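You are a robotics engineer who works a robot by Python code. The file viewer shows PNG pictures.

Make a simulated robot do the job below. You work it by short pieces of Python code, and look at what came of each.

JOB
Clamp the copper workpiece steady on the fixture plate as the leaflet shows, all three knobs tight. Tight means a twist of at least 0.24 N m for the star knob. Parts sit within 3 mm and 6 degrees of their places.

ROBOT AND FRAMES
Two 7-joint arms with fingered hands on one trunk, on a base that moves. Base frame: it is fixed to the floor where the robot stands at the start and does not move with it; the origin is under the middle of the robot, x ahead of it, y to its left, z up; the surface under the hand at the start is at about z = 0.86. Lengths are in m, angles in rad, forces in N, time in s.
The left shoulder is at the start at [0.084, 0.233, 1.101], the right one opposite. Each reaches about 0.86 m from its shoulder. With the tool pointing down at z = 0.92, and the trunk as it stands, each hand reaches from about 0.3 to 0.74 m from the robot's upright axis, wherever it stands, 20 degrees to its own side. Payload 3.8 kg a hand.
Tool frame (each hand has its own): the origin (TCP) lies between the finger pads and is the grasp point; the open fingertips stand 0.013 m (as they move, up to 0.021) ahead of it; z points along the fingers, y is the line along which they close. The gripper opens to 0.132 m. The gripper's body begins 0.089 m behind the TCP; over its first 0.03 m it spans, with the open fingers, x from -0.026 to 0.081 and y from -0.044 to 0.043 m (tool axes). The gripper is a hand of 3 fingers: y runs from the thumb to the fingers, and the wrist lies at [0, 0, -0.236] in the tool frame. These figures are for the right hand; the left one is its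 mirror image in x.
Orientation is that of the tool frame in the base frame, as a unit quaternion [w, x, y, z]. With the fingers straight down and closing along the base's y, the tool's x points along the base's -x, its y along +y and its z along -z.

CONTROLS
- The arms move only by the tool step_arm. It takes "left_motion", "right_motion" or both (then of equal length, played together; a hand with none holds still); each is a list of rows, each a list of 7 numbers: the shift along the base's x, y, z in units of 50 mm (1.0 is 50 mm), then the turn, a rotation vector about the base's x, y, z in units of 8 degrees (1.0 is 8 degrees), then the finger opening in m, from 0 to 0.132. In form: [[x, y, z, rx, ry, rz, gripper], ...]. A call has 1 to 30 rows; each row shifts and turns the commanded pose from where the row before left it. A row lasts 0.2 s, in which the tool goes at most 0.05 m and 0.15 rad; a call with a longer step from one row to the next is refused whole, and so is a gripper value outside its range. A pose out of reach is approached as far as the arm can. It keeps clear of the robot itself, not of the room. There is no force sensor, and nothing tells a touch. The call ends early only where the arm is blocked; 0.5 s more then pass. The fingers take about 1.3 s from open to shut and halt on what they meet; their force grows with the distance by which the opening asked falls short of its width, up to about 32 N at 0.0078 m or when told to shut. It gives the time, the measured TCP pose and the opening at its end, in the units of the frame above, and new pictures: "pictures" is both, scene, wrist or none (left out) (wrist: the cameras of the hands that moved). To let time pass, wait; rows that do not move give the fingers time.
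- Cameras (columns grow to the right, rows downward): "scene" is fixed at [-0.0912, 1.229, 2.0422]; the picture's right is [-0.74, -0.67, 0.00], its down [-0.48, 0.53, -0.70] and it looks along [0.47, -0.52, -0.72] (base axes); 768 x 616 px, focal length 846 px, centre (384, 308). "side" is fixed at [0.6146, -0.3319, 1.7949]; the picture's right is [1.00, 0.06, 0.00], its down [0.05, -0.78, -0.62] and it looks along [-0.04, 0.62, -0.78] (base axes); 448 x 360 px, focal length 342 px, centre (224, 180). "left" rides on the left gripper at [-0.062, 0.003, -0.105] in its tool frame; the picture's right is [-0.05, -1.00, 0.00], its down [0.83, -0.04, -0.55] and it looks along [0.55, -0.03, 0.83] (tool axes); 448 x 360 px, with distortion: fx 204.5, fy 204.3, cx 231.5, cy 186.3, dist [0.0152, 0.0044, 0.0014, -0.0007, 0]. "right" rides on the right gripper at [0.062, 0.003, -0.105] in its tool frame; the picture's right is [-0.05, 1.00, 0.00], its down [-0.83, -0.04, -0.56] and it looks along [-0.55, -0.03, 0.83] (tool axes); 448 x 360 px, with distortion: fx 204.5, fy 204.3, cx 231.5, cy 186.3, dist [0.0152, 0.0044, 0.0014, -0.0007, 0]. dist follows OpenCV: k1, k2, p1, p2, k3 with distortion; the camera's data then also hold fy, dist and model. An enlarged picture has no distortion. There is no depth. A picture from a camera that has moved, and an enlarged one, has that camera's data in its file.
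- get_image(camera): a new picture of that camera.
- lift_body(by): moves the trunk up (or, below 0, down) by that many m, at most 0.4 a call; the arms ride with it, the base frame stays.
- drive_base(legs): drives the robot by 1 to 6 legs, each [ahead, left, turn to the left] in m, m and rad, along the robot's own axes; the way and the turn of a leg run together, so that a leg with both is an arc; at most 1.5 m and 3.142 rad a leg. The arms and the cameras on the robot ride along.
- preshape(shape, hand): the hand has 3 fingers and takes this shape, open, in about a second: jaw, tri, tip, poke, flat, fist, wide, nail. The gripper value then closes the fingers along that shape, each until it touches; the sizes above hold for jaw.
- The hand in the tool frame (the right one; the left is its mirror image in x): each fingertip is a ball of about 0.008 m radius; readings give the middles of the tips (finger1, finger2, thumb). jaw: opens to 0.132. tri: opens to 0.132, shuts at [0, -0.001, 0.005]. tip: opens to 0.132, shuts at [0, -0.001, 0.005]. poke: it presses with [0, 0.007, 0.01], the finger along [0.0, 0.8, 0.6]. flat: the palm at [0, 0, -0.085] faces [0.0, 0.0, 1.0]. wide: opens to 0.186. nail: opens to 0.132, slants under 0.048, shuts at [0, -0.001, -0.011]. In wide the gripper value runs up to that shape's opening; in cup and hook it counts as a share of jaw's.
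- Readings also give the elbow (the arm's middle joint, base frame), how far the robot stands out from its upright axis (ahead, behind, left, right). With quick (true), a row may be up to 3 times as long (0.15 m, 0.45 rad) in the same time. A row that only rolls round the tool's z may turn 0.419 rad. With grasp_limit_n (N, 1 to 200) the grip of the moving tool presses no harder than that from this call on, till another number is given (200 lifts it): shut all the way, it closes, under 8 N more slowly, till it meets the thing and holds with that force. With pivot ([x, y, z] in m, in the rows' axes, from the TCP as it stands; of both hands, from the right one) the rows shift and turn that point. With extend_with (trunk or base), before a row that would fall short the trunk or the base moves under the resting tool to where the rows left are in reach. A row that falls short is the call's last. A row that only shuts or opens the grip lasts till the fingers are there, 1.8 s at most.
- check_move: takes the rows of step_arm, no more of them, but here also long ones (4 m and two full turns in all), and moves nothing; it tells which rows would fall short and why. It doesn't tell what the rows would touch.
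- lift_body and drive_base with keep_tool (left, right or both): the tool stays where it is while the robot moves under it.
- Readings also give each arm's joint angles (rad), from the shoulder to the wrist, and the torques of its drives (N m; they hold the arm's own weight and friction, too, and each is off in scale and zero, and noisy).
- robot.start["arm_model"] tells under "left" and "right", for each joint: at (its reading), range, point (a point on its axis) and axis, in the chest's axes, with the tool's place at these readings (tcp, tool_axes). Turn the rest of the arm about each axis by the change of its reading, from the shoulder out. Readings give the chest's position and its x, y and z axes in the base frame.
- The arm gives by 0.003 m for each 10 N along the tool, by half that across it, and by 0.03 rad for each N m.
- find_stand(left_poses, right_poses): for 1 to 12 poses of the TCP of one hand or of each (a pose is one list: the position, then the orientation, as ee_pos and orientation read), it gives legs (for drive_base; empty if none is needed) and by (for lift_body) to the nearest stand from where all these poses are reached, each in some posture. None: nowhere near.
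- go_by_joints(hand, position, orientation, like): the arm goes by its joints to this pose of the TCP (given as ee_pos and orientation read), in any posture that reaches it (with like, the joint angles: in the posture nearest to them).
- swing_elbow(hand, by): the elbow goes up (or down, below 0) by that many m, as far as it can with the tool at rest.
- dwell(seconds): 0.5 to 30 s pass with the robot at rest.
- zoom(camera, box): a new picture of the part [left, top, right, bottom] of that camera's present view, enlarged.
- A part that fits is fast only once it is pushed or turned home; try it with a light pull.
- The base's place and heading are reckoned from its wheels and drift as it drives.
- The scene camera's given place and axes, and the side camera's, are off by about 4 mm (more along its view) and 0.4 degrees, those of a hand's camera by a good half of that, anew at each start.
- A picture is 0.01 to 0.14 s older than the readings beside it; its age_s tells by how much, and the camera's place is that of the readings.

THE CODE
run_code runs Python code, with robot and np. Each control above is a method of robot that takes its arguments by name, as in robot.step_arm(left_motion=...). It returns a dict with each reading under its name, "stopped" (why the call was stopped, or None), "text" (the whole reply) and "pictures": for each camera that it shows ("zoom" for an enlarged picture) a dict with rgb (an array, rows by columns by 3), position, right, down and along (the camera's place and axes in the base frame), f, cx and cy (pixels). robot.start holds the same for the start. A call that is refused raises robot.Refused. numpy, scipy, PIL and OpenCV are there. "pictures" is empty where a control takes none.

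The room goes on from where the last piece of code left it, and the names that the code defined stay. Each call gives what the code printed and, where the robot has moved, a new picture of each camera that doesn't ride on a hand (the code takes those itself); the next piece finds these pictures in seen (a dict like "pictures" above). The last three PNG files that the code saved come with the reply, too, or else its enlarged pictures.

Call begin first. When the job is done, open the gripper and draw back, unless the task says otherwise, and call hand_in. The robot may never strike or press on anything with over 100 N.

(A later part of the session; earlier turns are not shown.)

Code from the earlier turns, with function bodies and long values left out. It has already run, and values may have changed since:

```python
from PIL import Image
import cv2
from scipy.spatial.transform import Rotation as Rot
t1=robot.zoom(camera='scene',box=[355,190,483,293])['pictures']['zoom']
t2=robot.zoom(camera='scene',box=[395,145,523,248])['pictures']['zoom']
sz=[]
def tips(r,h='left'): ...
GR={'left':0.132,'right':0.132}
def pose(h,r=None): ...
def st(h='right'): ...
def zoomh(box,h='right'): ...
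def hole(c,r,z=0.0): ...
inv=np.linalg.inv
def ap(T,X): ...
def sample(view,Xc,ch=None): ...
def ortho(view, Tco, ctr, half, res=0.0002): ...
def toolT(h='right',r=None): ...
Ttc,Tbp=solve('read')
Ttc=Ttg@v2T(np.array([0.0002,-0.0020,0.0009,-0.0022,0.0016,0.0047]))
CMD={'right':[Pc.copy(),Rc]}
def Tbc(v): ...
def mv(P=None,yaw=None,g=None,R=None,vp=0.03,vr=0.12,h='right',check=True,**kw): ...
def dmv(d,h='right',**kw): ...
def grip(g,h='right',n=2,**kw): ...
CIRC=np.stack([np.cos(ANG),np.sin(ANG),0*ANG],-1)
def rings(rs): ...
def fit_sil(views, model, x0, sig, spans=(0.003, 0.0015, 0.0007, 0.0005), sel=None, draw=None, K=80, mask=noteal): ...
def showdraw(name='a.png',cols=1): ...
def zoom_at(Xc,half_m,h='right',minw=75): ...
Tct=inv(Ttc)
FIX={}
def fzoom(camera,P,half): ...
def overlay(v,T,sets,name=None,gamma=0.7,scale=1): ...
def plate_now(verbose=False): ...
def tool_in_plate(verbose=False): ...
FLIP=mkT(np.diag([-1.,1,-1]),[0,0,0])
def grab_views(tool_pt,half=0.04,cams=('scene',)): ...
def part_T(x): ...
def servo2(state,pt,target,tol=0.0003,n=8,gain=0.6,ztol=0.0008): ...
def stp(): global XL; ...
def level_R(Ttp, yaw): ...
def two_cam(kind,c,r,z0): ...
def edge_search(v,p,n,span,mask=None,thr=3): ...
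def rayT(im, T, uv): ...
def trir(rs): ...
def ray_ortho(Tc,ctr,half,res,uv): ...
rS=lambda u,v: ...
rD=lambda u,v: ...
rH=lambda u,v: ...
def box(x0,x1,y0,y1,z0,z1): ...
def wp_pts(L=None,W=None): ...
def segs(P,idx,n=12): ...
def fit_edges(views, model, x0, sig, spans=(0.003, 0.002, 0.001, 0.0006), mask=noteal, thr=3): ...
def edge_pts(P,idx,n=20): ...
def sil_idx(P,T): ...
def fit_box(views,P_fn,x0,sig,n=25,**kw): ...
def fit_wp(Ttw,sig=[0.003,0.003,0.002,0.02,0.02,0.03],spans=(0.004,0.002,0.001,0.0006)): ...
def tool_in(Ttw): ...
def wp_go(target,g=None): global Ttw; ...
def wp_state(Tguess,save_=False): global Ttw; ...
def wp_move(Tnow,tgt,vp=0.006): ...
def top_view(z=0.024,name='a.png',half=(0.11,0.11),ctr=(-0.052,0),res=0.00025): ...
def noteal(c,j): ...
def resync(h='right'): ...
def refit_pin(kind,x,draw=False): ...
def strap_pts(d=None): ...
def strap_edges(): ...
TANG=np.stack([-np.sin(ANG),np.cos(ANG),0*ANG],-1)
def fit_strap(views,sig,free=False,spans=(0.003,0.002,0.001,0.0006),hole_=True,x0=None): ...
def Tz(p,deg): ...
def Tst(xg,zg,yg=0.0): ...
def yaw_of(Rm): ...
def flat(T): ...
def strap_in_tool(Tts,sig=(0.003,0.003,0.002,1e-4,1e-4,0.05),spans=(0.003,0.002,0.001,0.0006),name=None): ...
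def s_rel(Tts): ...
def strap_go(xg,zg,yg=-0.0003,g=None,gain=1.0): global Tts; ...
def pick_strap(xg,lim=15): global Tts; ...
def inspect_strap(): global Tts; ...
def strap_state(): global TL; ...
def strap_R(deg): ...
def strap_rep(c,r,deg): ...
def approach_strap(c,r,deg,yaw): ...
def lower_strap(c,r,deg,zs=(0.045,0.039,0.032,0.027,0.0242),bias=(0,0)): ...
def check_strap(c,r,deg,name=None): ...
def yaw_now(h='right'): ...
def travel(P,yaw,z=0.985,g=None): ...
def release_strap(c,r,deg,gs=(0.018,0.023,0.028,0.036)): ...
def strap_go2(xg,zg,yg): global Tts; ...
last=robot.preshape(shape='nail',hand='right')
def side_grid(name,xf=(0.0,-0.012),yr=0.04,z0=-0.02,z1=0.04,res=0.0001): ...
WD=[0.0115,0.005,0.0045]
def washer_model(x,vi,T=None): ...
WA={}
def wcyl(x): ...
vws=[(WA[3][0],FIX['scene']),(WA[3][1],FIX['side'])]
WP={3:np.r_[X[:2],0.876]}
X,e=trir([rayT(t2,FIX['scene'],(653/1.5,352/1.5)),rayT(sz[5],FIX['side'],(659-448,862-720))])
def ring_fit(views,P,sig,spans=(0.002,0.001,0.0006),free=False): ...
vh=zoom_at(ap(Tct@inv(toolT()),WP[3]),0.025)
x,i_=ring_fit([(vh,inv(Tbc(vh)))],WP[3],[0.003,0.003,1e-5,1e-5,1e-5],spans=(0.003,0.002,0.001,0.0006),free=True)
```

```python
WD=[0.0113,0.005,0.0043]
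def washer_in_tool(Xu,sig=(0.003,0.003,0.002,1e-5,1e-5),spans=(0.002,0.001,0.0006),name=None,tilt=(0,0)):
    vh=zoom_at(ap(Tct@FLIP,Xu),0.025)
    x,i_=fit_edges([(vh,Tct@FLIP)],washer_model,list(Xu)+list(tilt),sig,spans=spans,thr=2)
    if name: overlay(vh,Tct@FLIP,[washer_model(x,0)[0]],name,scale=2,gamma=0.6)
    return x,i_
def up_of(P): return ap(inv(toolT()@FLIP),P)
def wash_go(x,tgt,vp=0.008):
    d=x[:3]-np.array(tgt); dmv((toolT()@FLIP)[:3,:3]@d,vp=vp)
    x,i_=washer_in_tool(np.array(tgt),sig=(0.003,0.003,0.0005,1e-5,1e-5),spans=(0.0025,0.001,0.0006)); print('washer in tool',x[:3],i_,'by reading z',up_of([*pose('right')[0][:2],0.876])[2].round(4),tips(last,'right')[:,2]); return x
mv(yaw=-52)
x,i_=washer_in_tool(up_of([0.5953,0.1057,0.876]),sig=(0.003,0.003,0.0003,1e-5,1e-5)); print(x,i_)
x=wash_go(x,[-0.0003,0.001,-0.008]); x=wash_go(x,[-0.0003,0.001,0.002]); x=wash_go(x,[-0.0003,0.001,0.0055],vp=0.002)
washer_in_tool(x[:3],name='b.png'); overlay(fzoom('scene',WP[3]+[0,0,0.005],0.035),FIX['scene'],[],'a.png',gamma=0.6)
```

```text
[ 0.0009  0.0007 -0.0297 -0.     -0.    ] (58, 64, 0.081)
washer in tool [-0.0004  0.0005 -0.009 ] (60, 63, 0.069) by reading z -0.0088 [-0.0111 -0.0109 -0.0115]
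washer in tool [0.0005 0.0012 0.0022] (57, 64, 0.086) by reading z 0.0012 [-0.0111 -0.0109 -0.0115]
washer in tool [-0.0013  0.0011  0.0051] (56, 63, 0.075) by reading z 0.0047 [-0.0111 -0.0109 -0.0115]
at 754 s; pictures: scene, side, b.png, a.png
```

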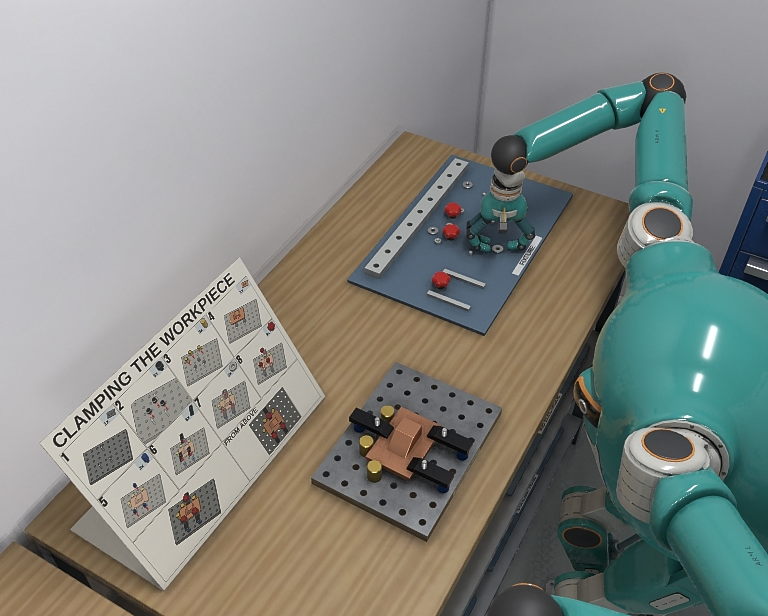

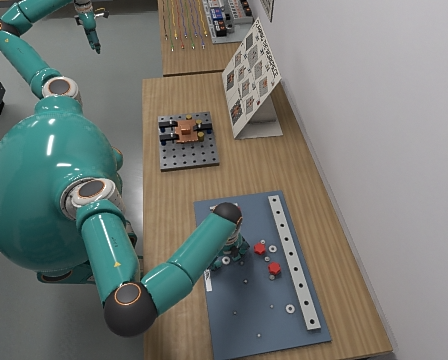

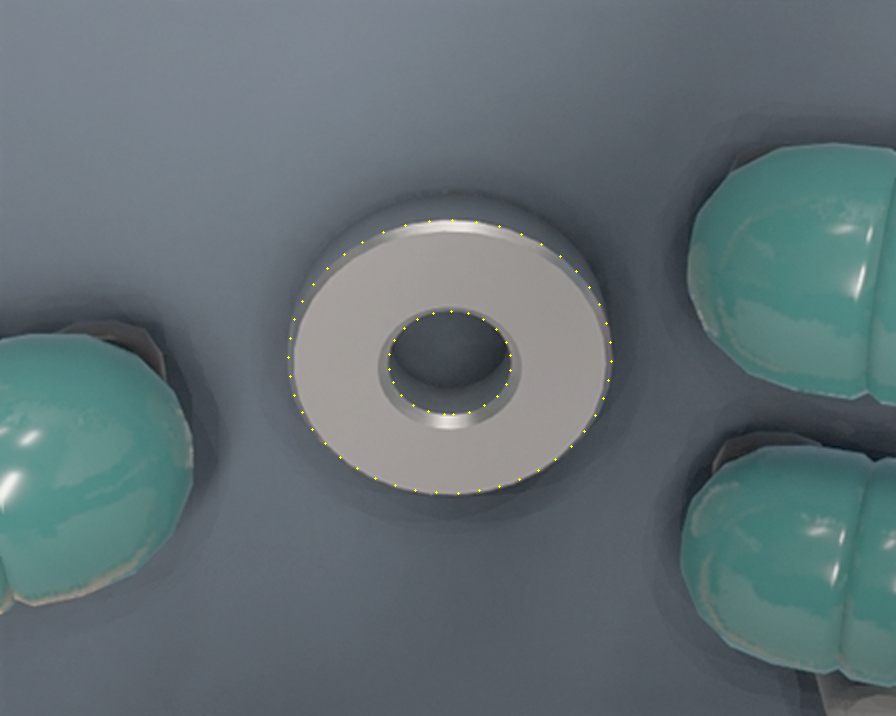

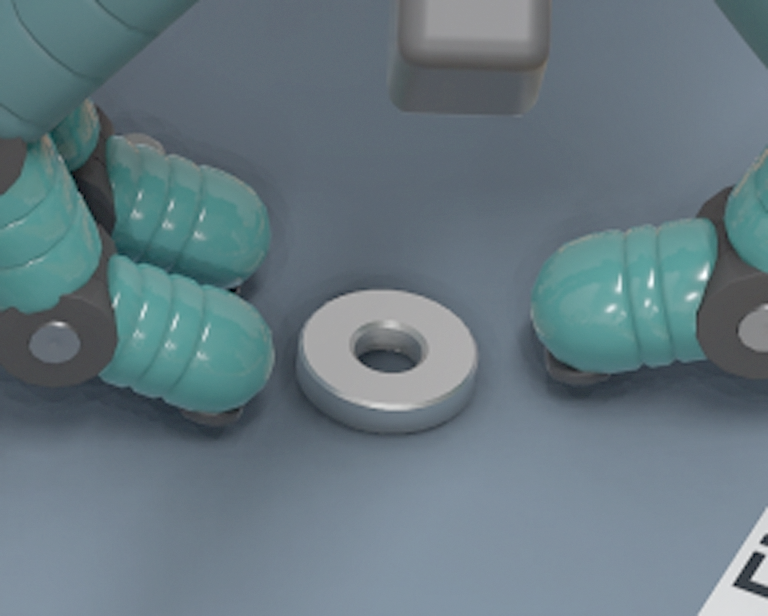

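```python
t0_=tips(last,'right').copy()
for k in range(3):
    x=wash_go(x,[-0.0003,0.001,x[2]+0.0011],vp=0.002); ch=(np.abs(tips(last,'right')-t0_).sum(1)>1e-5); print(ch)
    if ch.sum()>=2 or x[2]>0.0078: break
grip(0.0,n=2,grasp_limit_n=5); print(last['right_gripper_width'],tips(last,'right'))
x,i_=washer_in_tool(x[:3],name='b.png'); print(x,i_)
overlay(fzoom('scene',WP[3]+[0,0,0.005],0.035),FIX['scene'],[],'a.png',gamma=0.6)
```

```text
washer in tool [-0.      0.0011  0.007 ] (54, 63, 0.075) by reading z 0.0063 [-0.0111 -0.0109 -0.0115]
[False False False]
washer in tool [-0.0001  0.0012  0.0081] (54, 61, 0.086) by reading z 0.0078 [-0.0111 -0.0109 -0.0115]
[False False False]
0.0131 [[ 0.0132  0.0129 -0.0109]
 [-0.0115  0.014  -0.0114]
 [-0.0003 -0.0181 -0.0124]]
[-0.001  -0.0003  0.0086  0.     -0.    ] (51, 52, 0.081)
at 756 s; pictures: scene, side, b.png, a.png
```

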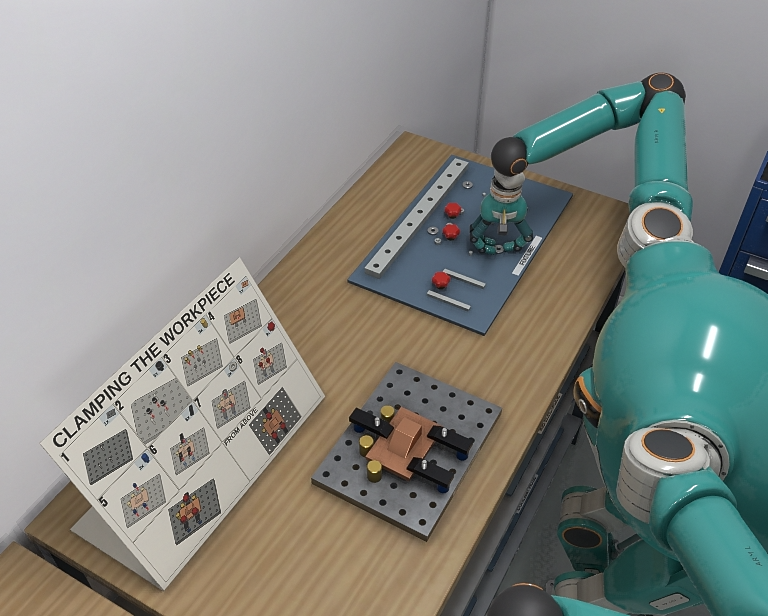

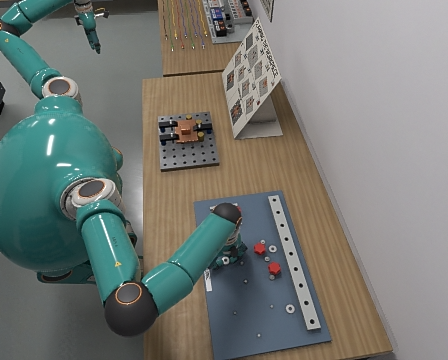

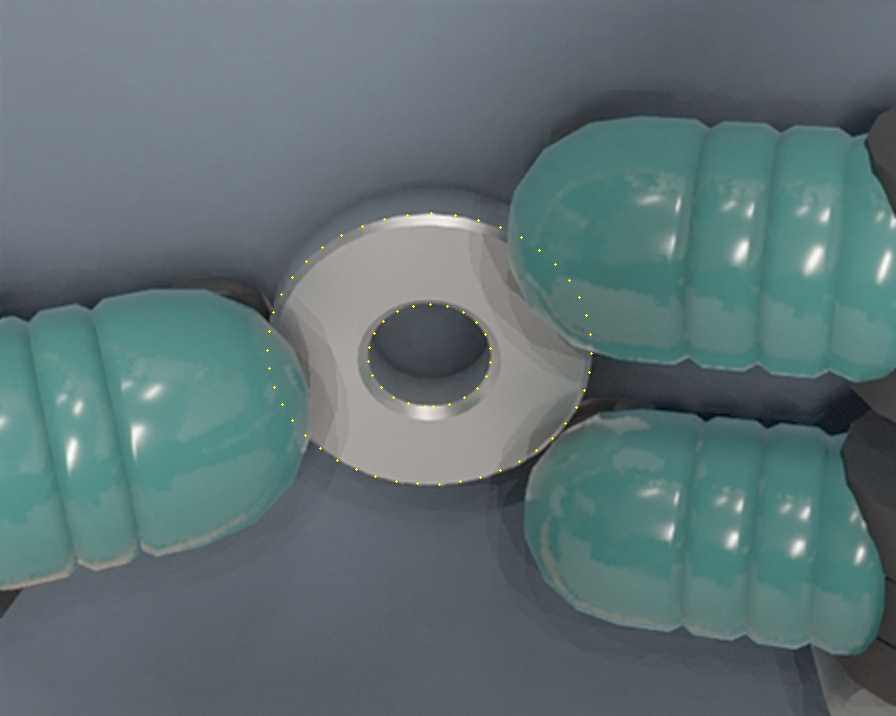

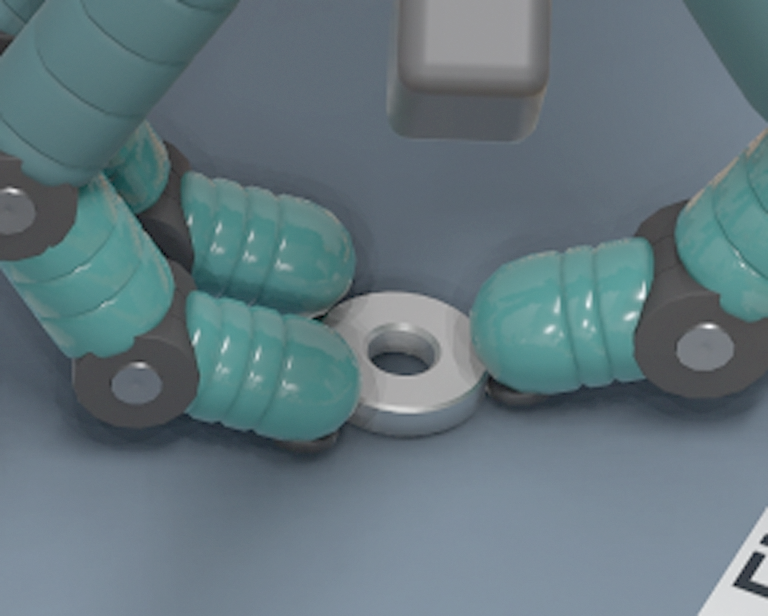

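```python
dmv([0,0,0.016],vp=0.005); print(last['right_gripper_width'],tips(last,'right'))
x,i_=washer_in_tool(x[:3],name='b.png'); print(x,i_)
overlay(fzoom('scene',WP[3]+[0,0,0.012],0.035),FIX['scene'],[],'a.png',gamma=0.6)
```

```text
0.013 [[ 0.0132  0.0129 -0.0109]
 [-0.0127  0.0132 -0.0109]
 [-0.0003 -0.0181 -0.0124]]
[-0.0009 -0.0004  0.0085  0.     -0.    ] (40, 45, 0.079)
at 758 s; pictures: scene, side, b.png, a.png
```

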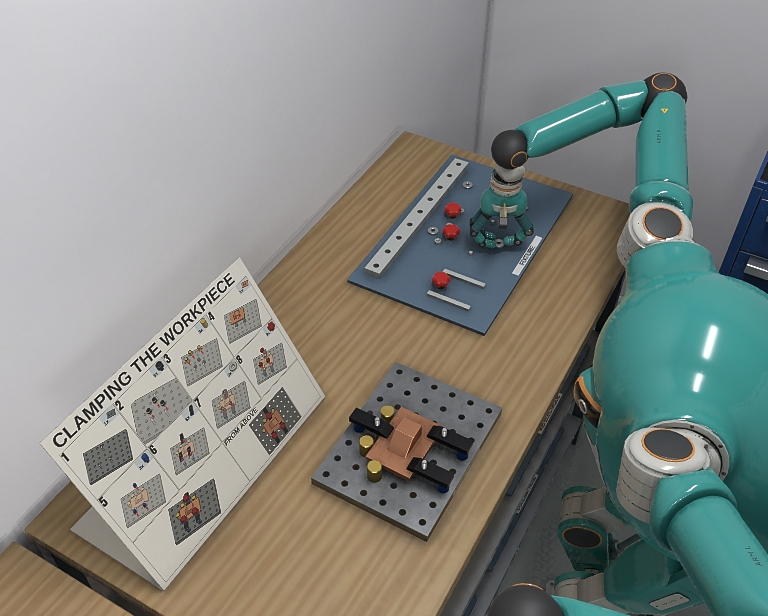

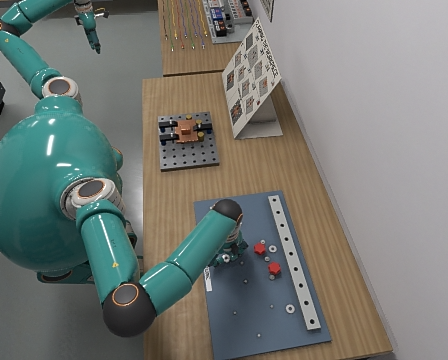

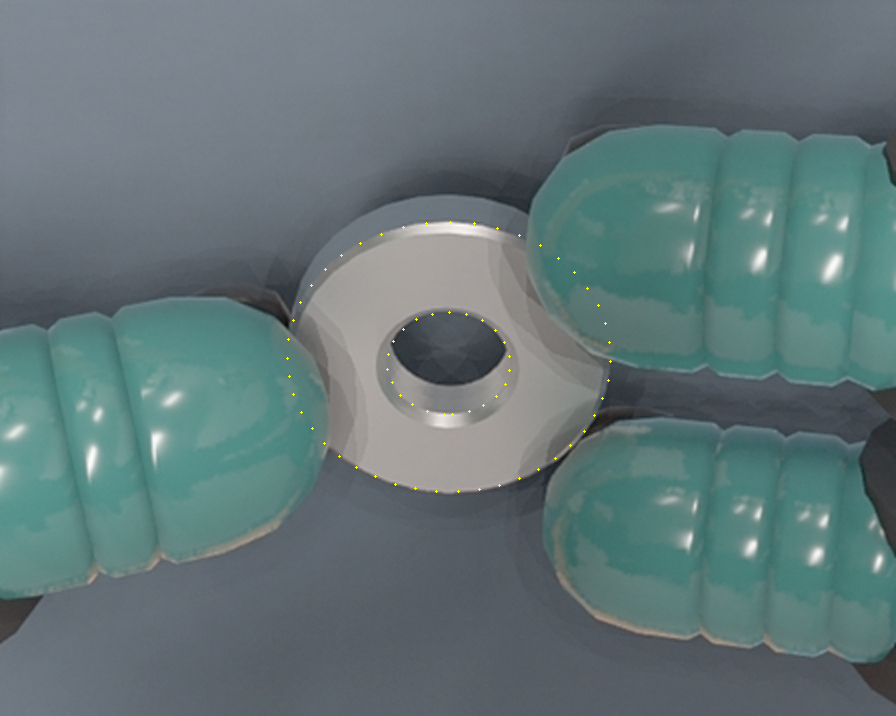

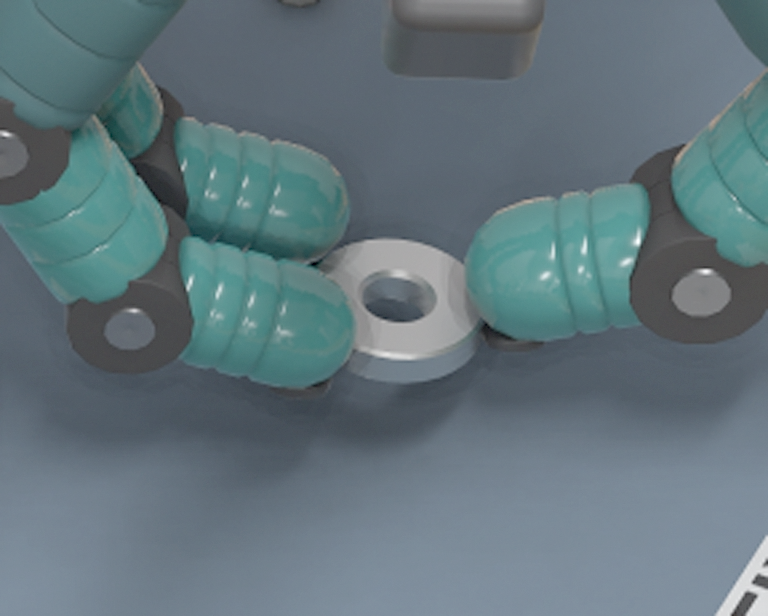

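```python
def inspect_washer(x):
    travel((0.46,0.54,0.975),120,z=0.975)
    vs=grab_views(ap(FLIP,x[:3]),half=0.035); vh=zoom_at(ap(Tct@FLIP,x[:3]),0.025)
    views=[(vh,Tct@FLIP)]+vs
    xn,i_=fit_edges(views,washer_model,list(x[:3])+[0,0],[0.002]*3+[0.03]*2,spans=(0.0015,0.001,0.0006),thr=2); print('washer in hand',xn,i_)
    a=overlay(vs[0][0],vs[0][1],[washer_model(xn,0)[0]],gamma=0.6); Image.fromarray(a).save('c.png')
    return xn
def wstate():
    global XL
    XL,i_=washer_in_tool(XW[:3],sig=(0.001,0.002,0.00005,0.002,0.002),tilt=XW[3:5],spans=(0.0012,0.0006))
    return tool_in_plate()@part_T(XL)
def wrep(c,r):
    Tp=wstate(); e=(ap(Tp,[0,0,-0.0047])-hole(c,r))*1000; print('washer bottom',e.round(2),'tilt',Tp[:2,2].round(3),'slip',(XL-XW).round(4),last['right_gripper_width']); return e
def approach_washer(c,r,yaw):
    Ttp=part_T(XW); R=level_R(Ttp,yaw); Pt=ap(Tbp,hole(c,r,0.049))-R.apply(ap(Ttp,[0,0,-0.005]))
    y0=yaw_now(); mv([Pt[0],Pt[1],0.975],(y0+yaw)/2); mv(R=R); resync(); mv(Pt+[0,0,0.02],R=R,vp=0.015)
    servo2(wstate,[0,0,-0.0047],hole(c,r,0.058),tol=0.001,n=2,ztol=0.002)
    return servo2(wstate,[0,0,-0.0047],hole(c,r,0.051),tol=0.0006,n=8,ztol=0.001,gain=0.4)
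dmv([0,0,0.03],vp=0.008); XW=inspect_washer(x)
print(approach_washer(4,2,12.3)); washer_in_tool(XL[:3],name='a.png')
```

```text
washer in hand [ 0.0001 -0.0006  0.0071  0.0556 -0.0118] (71, 81, 0.129)
  err mm [  0.89   0.71 -11.64] tilt [-0.004  0.004]
  err mm [-0.61 -0.63 -1.03] tilt [-0.004  0.003]
  err mm [-0.61 -0.67 -8.03] tilt [-0.004  0.003]
  err mm [ 0.12 -0.73  0.03] tilt [-0.003  0.003]
  err mm [ 0.23 -0.65 -0.99] tilt [-0.004  0.003]
  err mm [ 1.1  -0.3  -0.14] tilt [-0.004  0.003]
  err mm [ 0.02 -0.55 -0.06] tilt [-0.003  0.003]
True
at 774 s; pictures: scene, side, c.png, a.png
```

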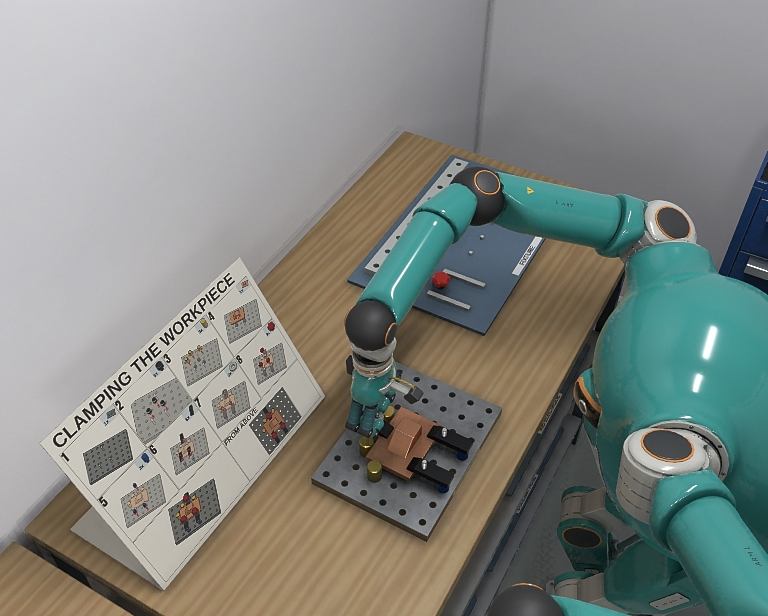

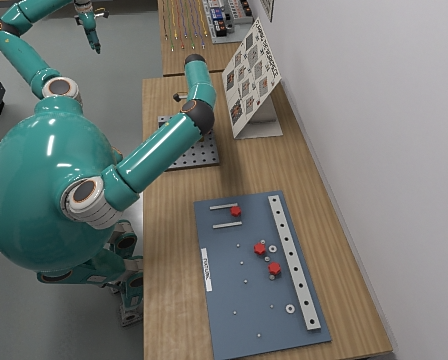

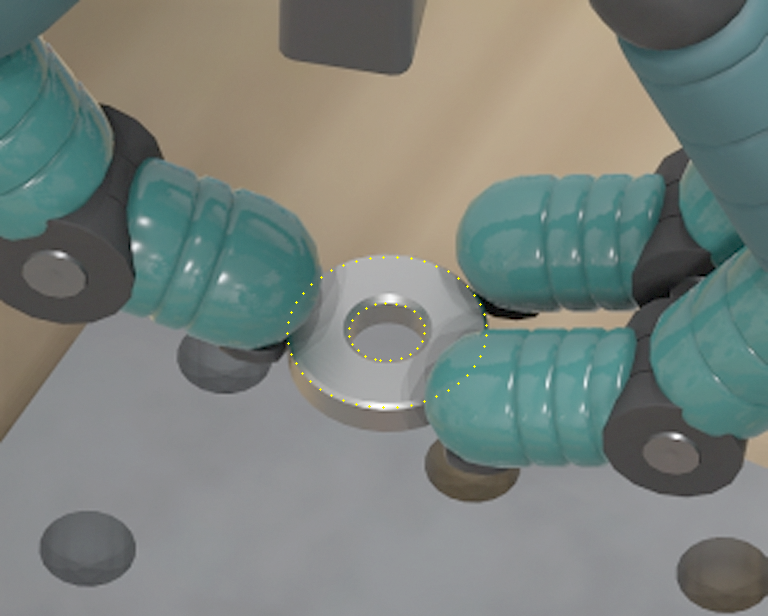

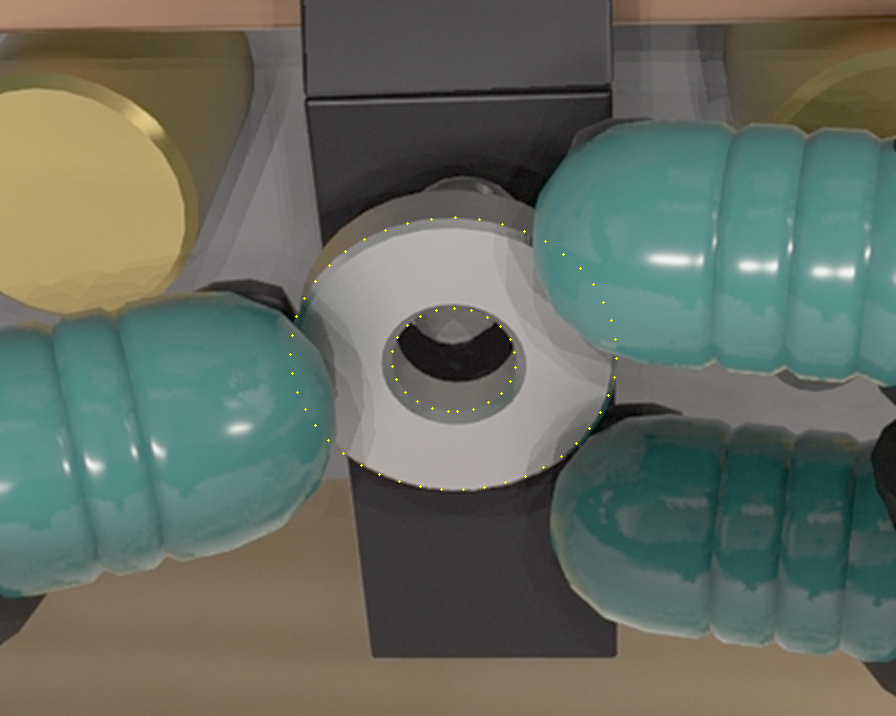

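```python
def lower_washer(c,r,zs=(0.048,0.0455,0.043,0.040,0.0378)):
    e=wrep(c,r)
    for zt in zs:
        dmv(Tbp[:3,:3]@[-e[0]*0.0004,-e[1]*0.0004,zt-e[2]/1000],vp=0.002); e=wrep(c,r)
        if np.abs((XL-XW)[:2]).max()>0.0012 or abs(XL[2]-XW[2])>0.0008 or e[2]>zt*1000+2.2: print('check'); return False
    return True
ok=lower_washer(4,2,zs=(0.048,0.0455,0.043)); washer_in_tool(XL[:3],name='a.png')
```

```text
washer bottom [-0.07  0.64 51.06] tilt [-0.004  0.003] slip [ 0.     -0.0001  0.     -0.0002 -0.0008] 0.0129
washer bottom [-0.07  0.62 48.33] tilt [-0.003  0.003] slip [ 0.0001 -0.0002  0.     -0.0001 -0.0011] 0.0129
washer bottom [ 0.2  -0.22 44.86] tilt [-0.003  0.003] slip [ 0.0001 -0.0002  0.     -0.0002 -0.0005] 0.0129
washer bottom [ 0.52  0.19 43.05] tilt [-0.003  0.003] slip [-0.0001  0.      0.     -0.     -0.0006] 0.0128
at 776 s; pictures: scene, side, a.png
```

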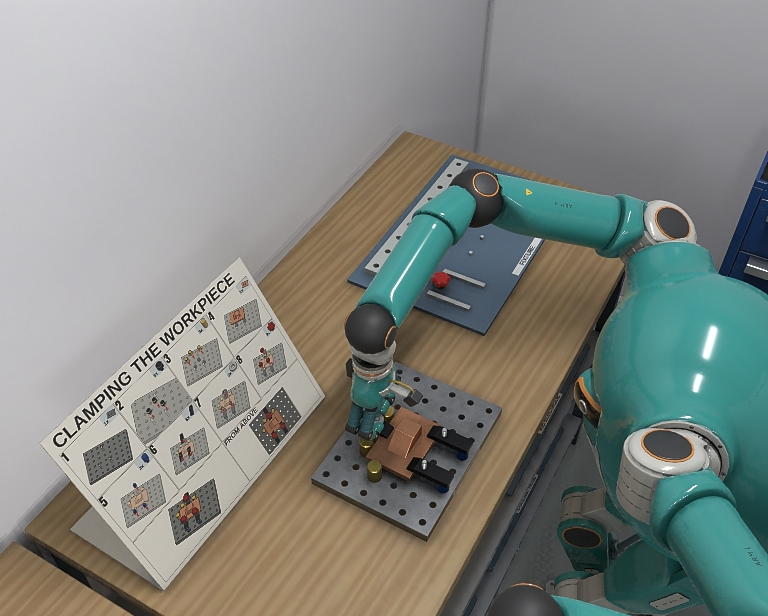

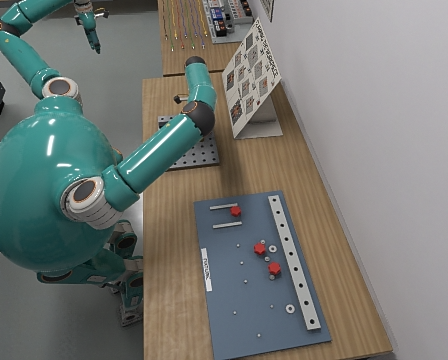

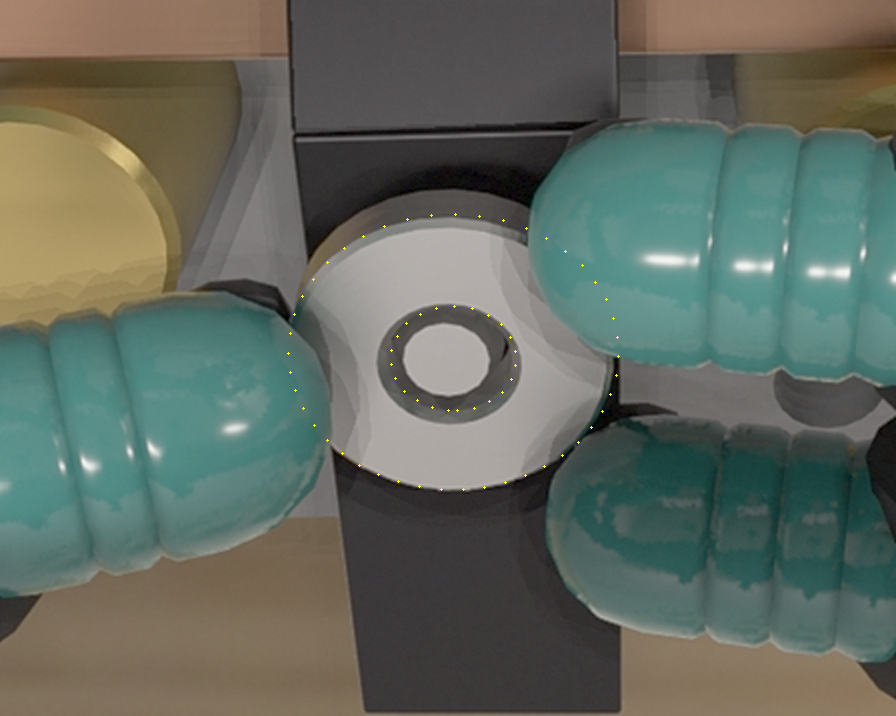

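```python
def release_washer(c,r):
    grip(0.02,n=2); grip(0.03,n=2); dmv([0,0,0.025],vp=0.006); mv([*CMD['right'][0][:2],0.985])
    Tcp,_=plate_now(); P_=hole(c,r,0.041); vh=zoom_at(ap(Tcp,P_),0.025); vv=fzoom('scene',ap(Tbp,P_),0.04)
    f=lambda x,vi:tuple(a[:45] for a in washer_model(x,vi))
    x,i_=fit_edges([(vh,Tcp),(vv,FIX['scene']@Tbp)],f,list(P_)+[0,0],[0.002]*3+[0.01]*2,spans=(0.001,0.0006),thr=2); print('washer top',((x[:3]-hole(c,r))*1000).round(2),x[3:],i_)
    overlay(vv,FIX['scene']@Tbp,[f(x,0)[0]],'b.png',gamma=0.7)
if lower_washer(4,2,zs=(0.0405,0.038)): release_washer(4,2)
```

```text
washer bottom [ 0.44  0.6  43.03] tilt [-0.002  0.003] slip [-0.0001  0.0004  0.     -0.0001 -0.0001] 0.0128
washer bottom [ 0.58  0.05 40.59] tilt [-0.004  0.003] slip [-0.     -0.0001  0.     -0.0001 -0.0015] 0.0128
washer bottom [ 0.11  1.01 38.59] tilt [-0.003  0.003] slip [-0.0001  0.0003  0.     -0.     -0.0002] 0.0128
washer top [-0.13  0.7  40.67] [-0.02   -0.0014] (65, 80, 0.1)
at 781 s; pictures: scene, side, b.png
```

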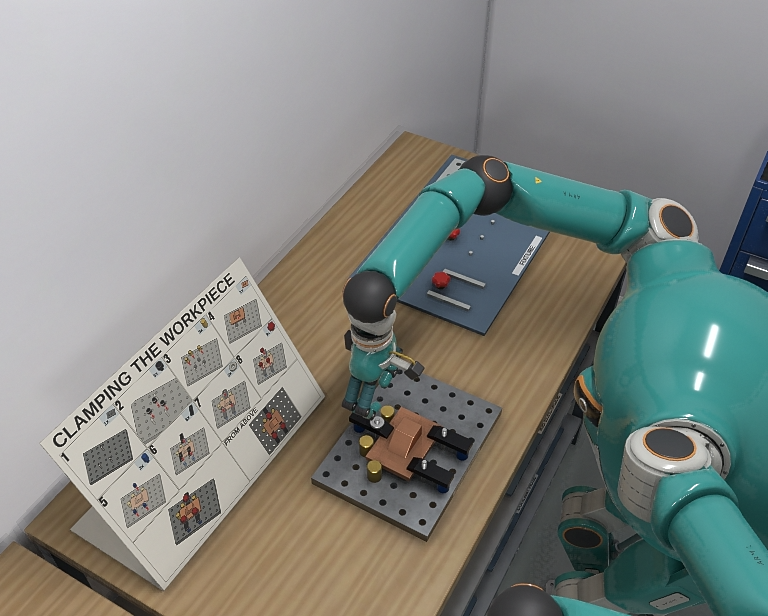

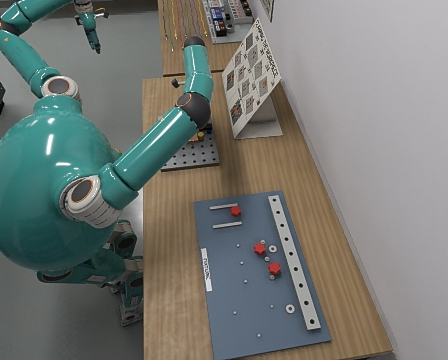

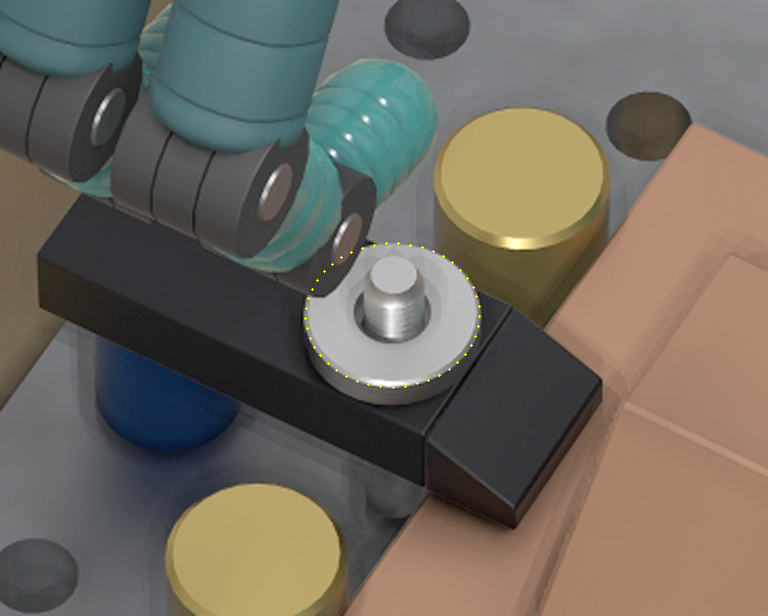

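```python
def pick_washer(P,yaw):
    travel(np.array(P)+[0,0,0.035],yaw,z=0.985,g=0.033)
    x,i_=washer_in_tool(up_of(P),sig=(0.004,0.004,0.0003,1e-5,1e-5),spans=(0.005,0.003,0.002,0.001,0.0006)); print(x,i_)
    if i_[0]<45 or np.hypot(*x[:2])>0.008: washer_in_tool(x[:3],name='a.png'); raise RuntimeError('look')
    x=wash_go(x,[-0.0003,0.001,-0.012]); x=wash_go(x,[-0.0003,0.001,0.002]); x=wash_go(x,[-0.0003,0.001,0.006],vp=0.002)
    for k in range(3):
        if x[2]>0.0073: break
        x=wash_go(x,[-0.0003,0.001,min(0.008,x[2]+0.0015)],vp=0.002)
    grip(0.0,n=2,grasp_limit_n=5); print(last['right_gripper_width'],tips(last,'right').ravel())
    dmv([0,0,0.016],vp=0.005); x,i_=washer_in_tool(x[:3],name='a.png'); print('lifted',x,i_,last['right_gripper_width'])
    assert i_[0]>30 and abs(x[2]-0.008)<0.003 and last['right_gripper_width']>0.009
    dmv([0,0,0.03],vp=0.008); return x
x=pick_washer([0.7715,-0.0225,0.876],19); XW=inspect_washer(x)
print(approach_washer(3,5,190)); washer_in_tool(XL[:3],name='a.png')
```

```text
[-0.0016  0.0014 -0.0359  0.      0.    ] (64, 65, 0.079)
washer in tool [-0.0002  0.0004 -0.011 ] (63, 67, 0.081) by reading z -0.0119 [-0.011  -0.0112 -0.012 ]
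washer in tool [-0.0011  0.0012  0.0015] (64, 66, 0.091) by reading z 0.0004 [-0.011  -0.0112 -0.012 ]
washer in tool [0.0004 0.0011 0.0061] (60, 64, 0.085) by reading z 0.0057 [-0.011  -0.0112 -0.012 ]
washer in tool [-0.0007  0.0007  0.0072] (61, 64, 0.075) by reading z 0.0063 [-0.011  -0.0112 -0.012 ]
washer in tool [-0.0006  0.0007  0.0081] (64, 66, 0.085) by reading z 0.0082 [-0.011  -0.0112 -0.012 ]
0.0129 [ 0.0112  0.0128 -0.0115 -0.0119  0.0142 -0.0103 -0.0001 -0.0174 -0.0118]
lifted [-0.0007 -0.0004  0.0084 -0.     -0.    ] (47, 50, 0.059) 0.0125
washer in hand [-0.0013 -0.0003  0.0088  0.0118  0.0054] (48, 51, 0.099)
  err mm [  1.72  -1.42 -11.49] tilt [-0.028  0.006]
  err mm [-1.1   0.65 -0.01] tilt [-0.031  0.006]
  err mm [-1.1   0.63 -7.  ] tilt [-0.033  0.006]
  err mm [ 0.23 -0.36 -0.37] tilt [-0.035  0.005]
True
at 808 s; pictures: scene, side, c.png, a.png
```

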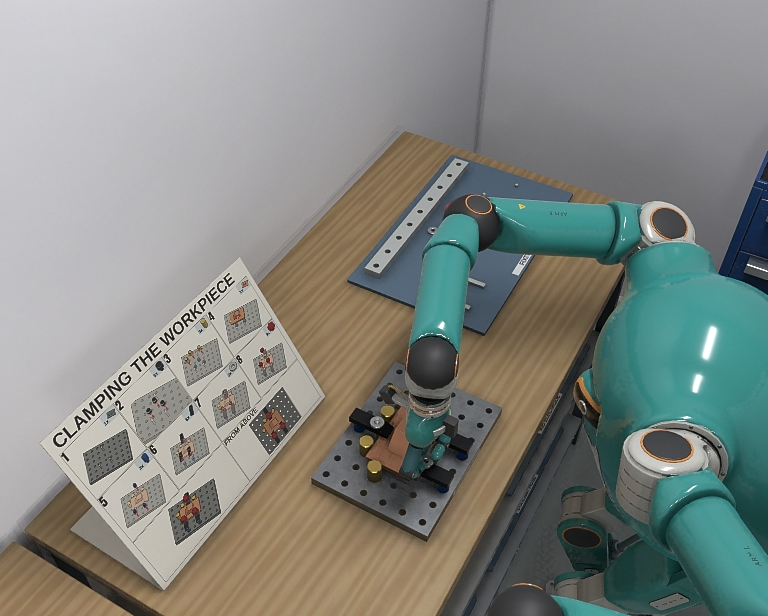

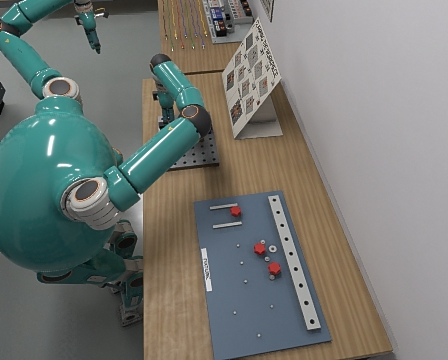

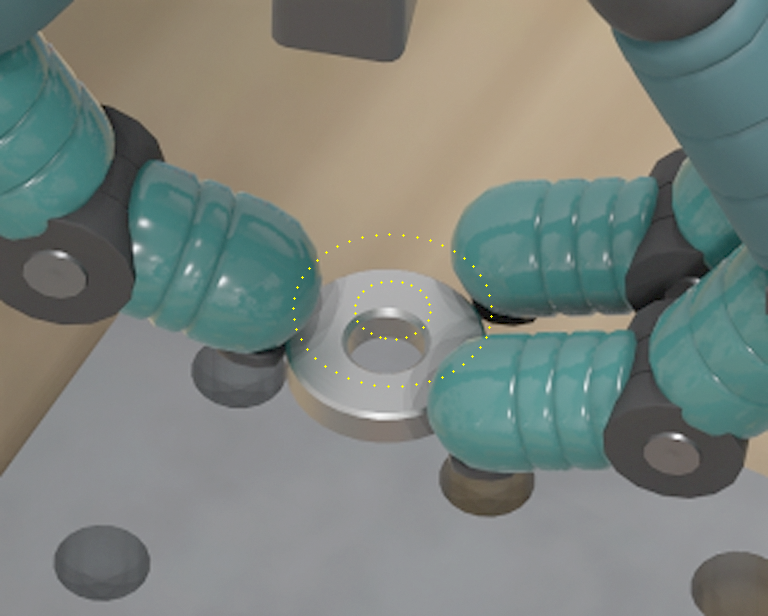

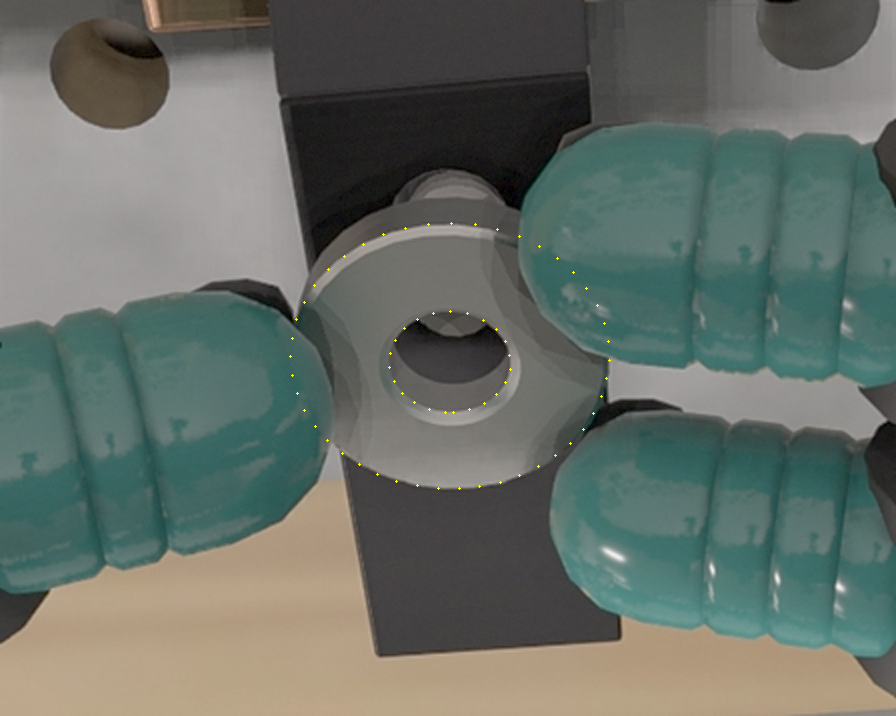

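```python
def inspect_washer(x):
    travel((0.46,0.54,0.975),120,z=0.975)
    vs=grab_views(ap(FLIP,x[:3]),half=0.035); vh=zoom_at(ap(Tct@FLIP,x[:3]),0.025)
    views=[(vh,Tct@FLIP)]+vs; cpos=(inv(FLIP)@Ttc)[:3,3]; d=(x[:3]-cpos)/np.linalg.norm(x[:3]-cpos); best=None
    for dl in (0,0.001,0.002,0.003,0.004):
        xn,i_=fit_edges(views,washer_model,list(x[:3]+d*dl)+[0,0],[0.002]*3+[0.01]*2,spans=(0.001,0.0006),thr=2)
        if best is None or i_[0]>best[1][0]: best=(xn,i_)
    xn,i_=best; print('washer in hand',xn,i_)
    a=overlay(vs[0][0],vs[0][1],[washer_model(xn,0)[0]],gamma=0.6); Image.fromarray(a[150:470,200:600]).save('c.png')
    return xn
dmv([0,0,0.02],vp=0.008); XW=inspect_washer(x)
print(approach_washer(3,5,190)); washer_in_tool(XL[:3],name='a.png')
```

```text
washer in hand [ 0.0012 -0.0005  0.006   0.0351 -0.0044] (67, 85, 0.127)
  err mm [ -0.53  -0.98 -10.8 ] tilt [-0.002  0.002]
  err mm [-0.25  0.21  0.62] tilt [0.018 0.001]
  err mm [-0.25  0.25 -6.4 ] tilt [0.017 0.   ]
  err mm [-0.82  0.18  0.03] tilt [ 0.019 -0.   ]
  err mm [ 0.56 -0.16 -0.3 ] tilt [0.019 0.   ]
True
at 820 s; pictures: scene, side, c.png, a.png
```

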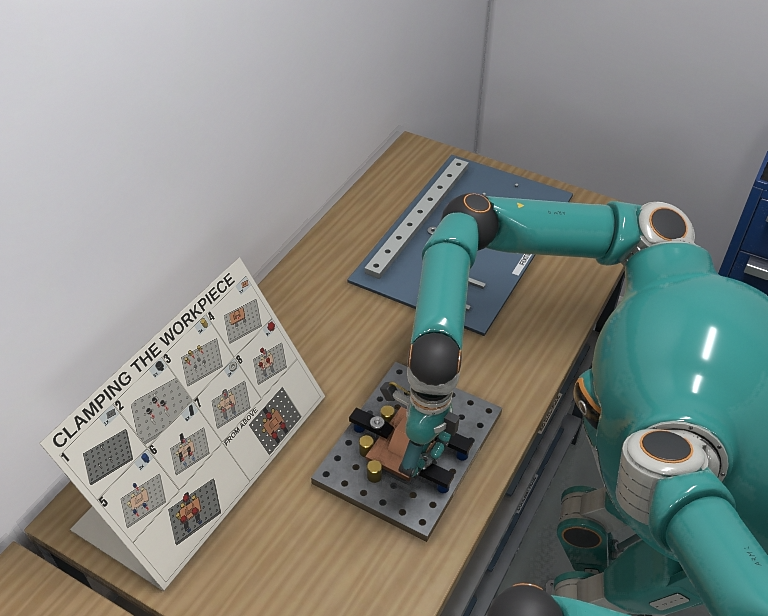

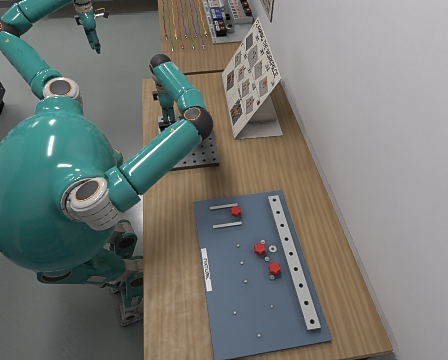

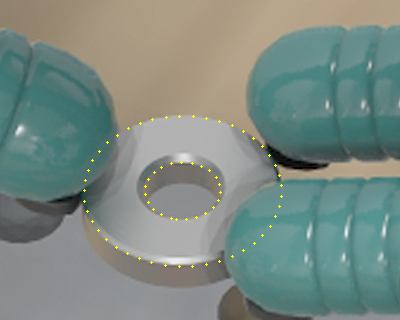

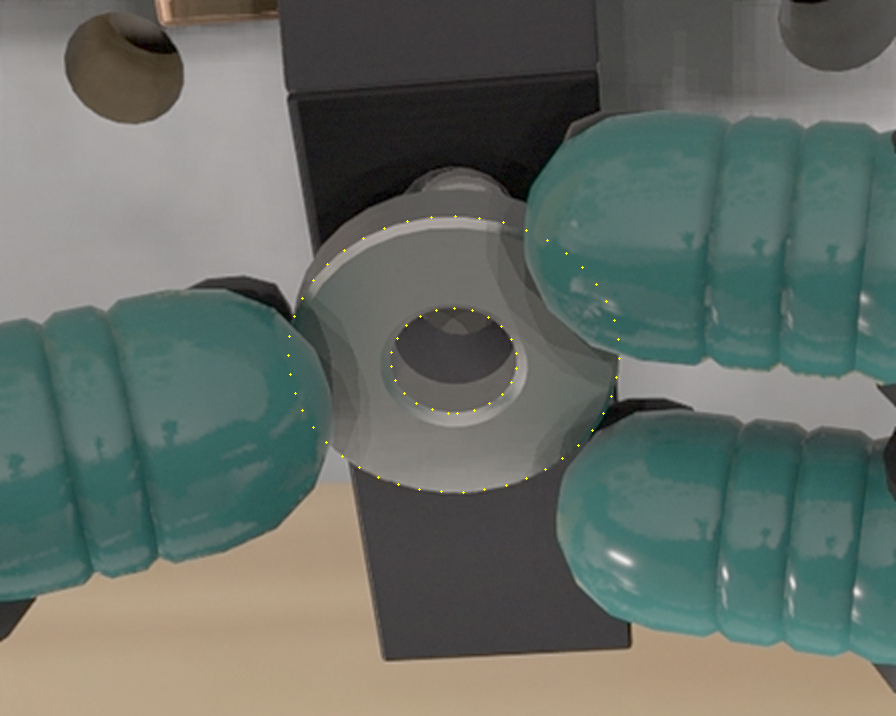

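```python
WD=[0.0115,0.005,0.0044]
def wstate():
    global XL
    XL,i_=washer_in_tool(XW[:3],sig=(0.001,0.002,1e-6,1e-5,1e-5),tilt=XW[3:5],spans=(0.0012,0.0006))
    return tool_in_plate()@part_T(XL)
ok=servo2(wstate,[0,0,-0.0047],hole(3,5,0.051),tol=0.0006,n=8,ztol=0.001,gain=0.4)
if ok: ok=lower_washer(3,5,zs=(0.048,0.0455,0.043))
washer_in_tool(XL[:3],name='a.png')
```

```text
err mm [ 0.49 -0.17 -0.29] tilt [-0.002  0.001]
washer bottom [-0.48  0.16 51.29] tilt [-0.002  0.001] slip [-0.0003  0.     -0.     -0.      0.    ] 0.0121
washer bottom [ 0.1   0.01 48.63] tilt [-0.002  0.001] slip [-0.0003  0.     -0.     -0.      0.    ] 0.0121
washer bottom [-0.57 -0.21 45.23] tilt [-0.002  0.001] slip [-0.0003 -0.     -0.     -0.      0.    ] 0.0121
washer bottom [ 0.46  0.27 42.66] tilt [-0.002  0.001] slip [-0.0003 -0.0001 -0.     -0.      0.    ] 0.0121
at 822 s; pictures: scene, side, a.png
```

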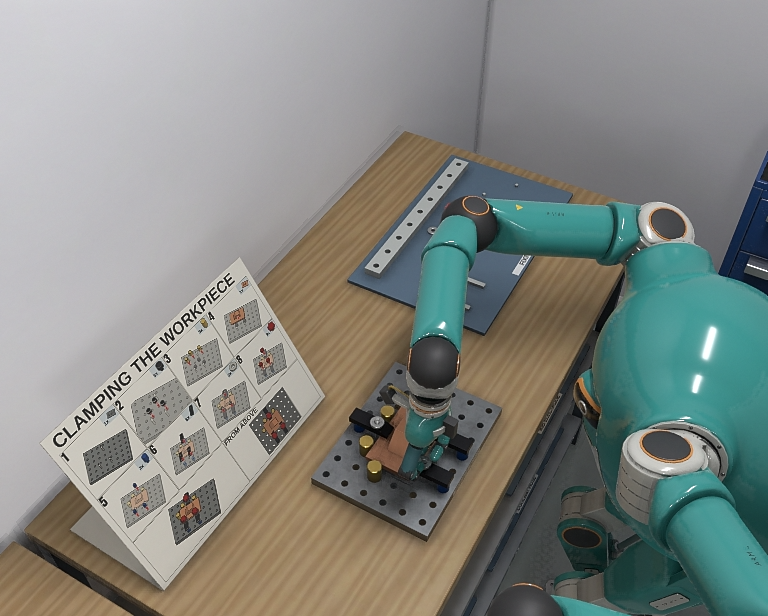

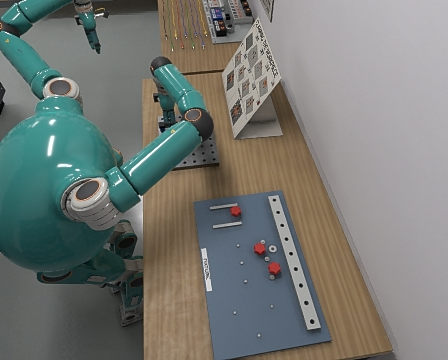

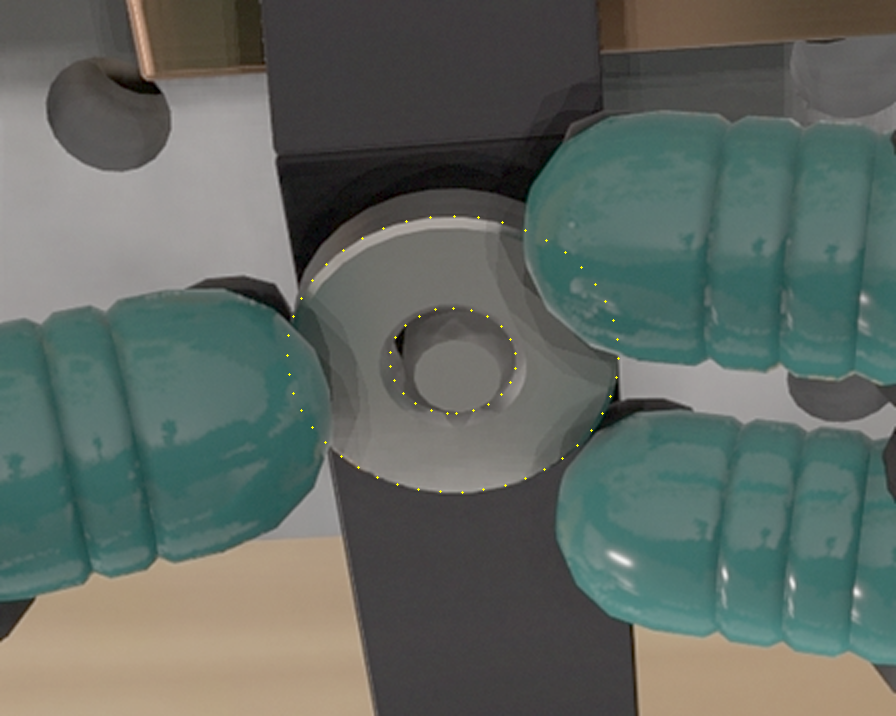

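```python
if lower_washer(3,5,zs=(0.0405,0.038)):
    release_washer(3,5)
    travel([0.765,0.157,0.96],12.3,z=0.985,g=0.046)
    vh=[zoomh([100,0,360,209])]; Tl=Tz([0.7295,0.1495,0.876],12.3)
    im=ortho(vh,inv(Tbc(vh))@Tl,[0,0,0.002],(0.06,0.09),0.00015); im=(255*(im/255)**0.7).astype(np.uint8).copy()
    for t in np.arange(-0.09,0.091,0.01):
        cv2.line(im,(0,int((0.06-t)/0.00015)),(12,int((0.06-t)/0.00015)),(255,255,0),1); cv2.line(im,(int((0.09-t)/0.00015),0),(int((0.09-t)/0.00015),12),(255,255,0),1)
    Image.fromarray(im).save('a.png')
```

```text
washer bottom [ 0.46  0.29 42.65] tilt [-0.002  0.001] slip [-0.0003 -0.0001 -0.     -0.      0.    ] 0.0121
washer bottom [-0.59 -0.19 40.9 ] tilt [-0.003  0.001] slip [-0.0002 -0.0001 -0.     -0.      0.    ] 0.0121
washer bottom [-0.42 -0.24 37.6 ] tilt [-0.003  0.001] slip [-0.0003 -0.0001 -0.     -0.      0.    ] 0.0121
washer top [-0.54  0.02 40.34] [ 0.013  -0.0177] (80, 87, 0.083)
at 834 s; pictures: scene, side, b.png, a.png
```

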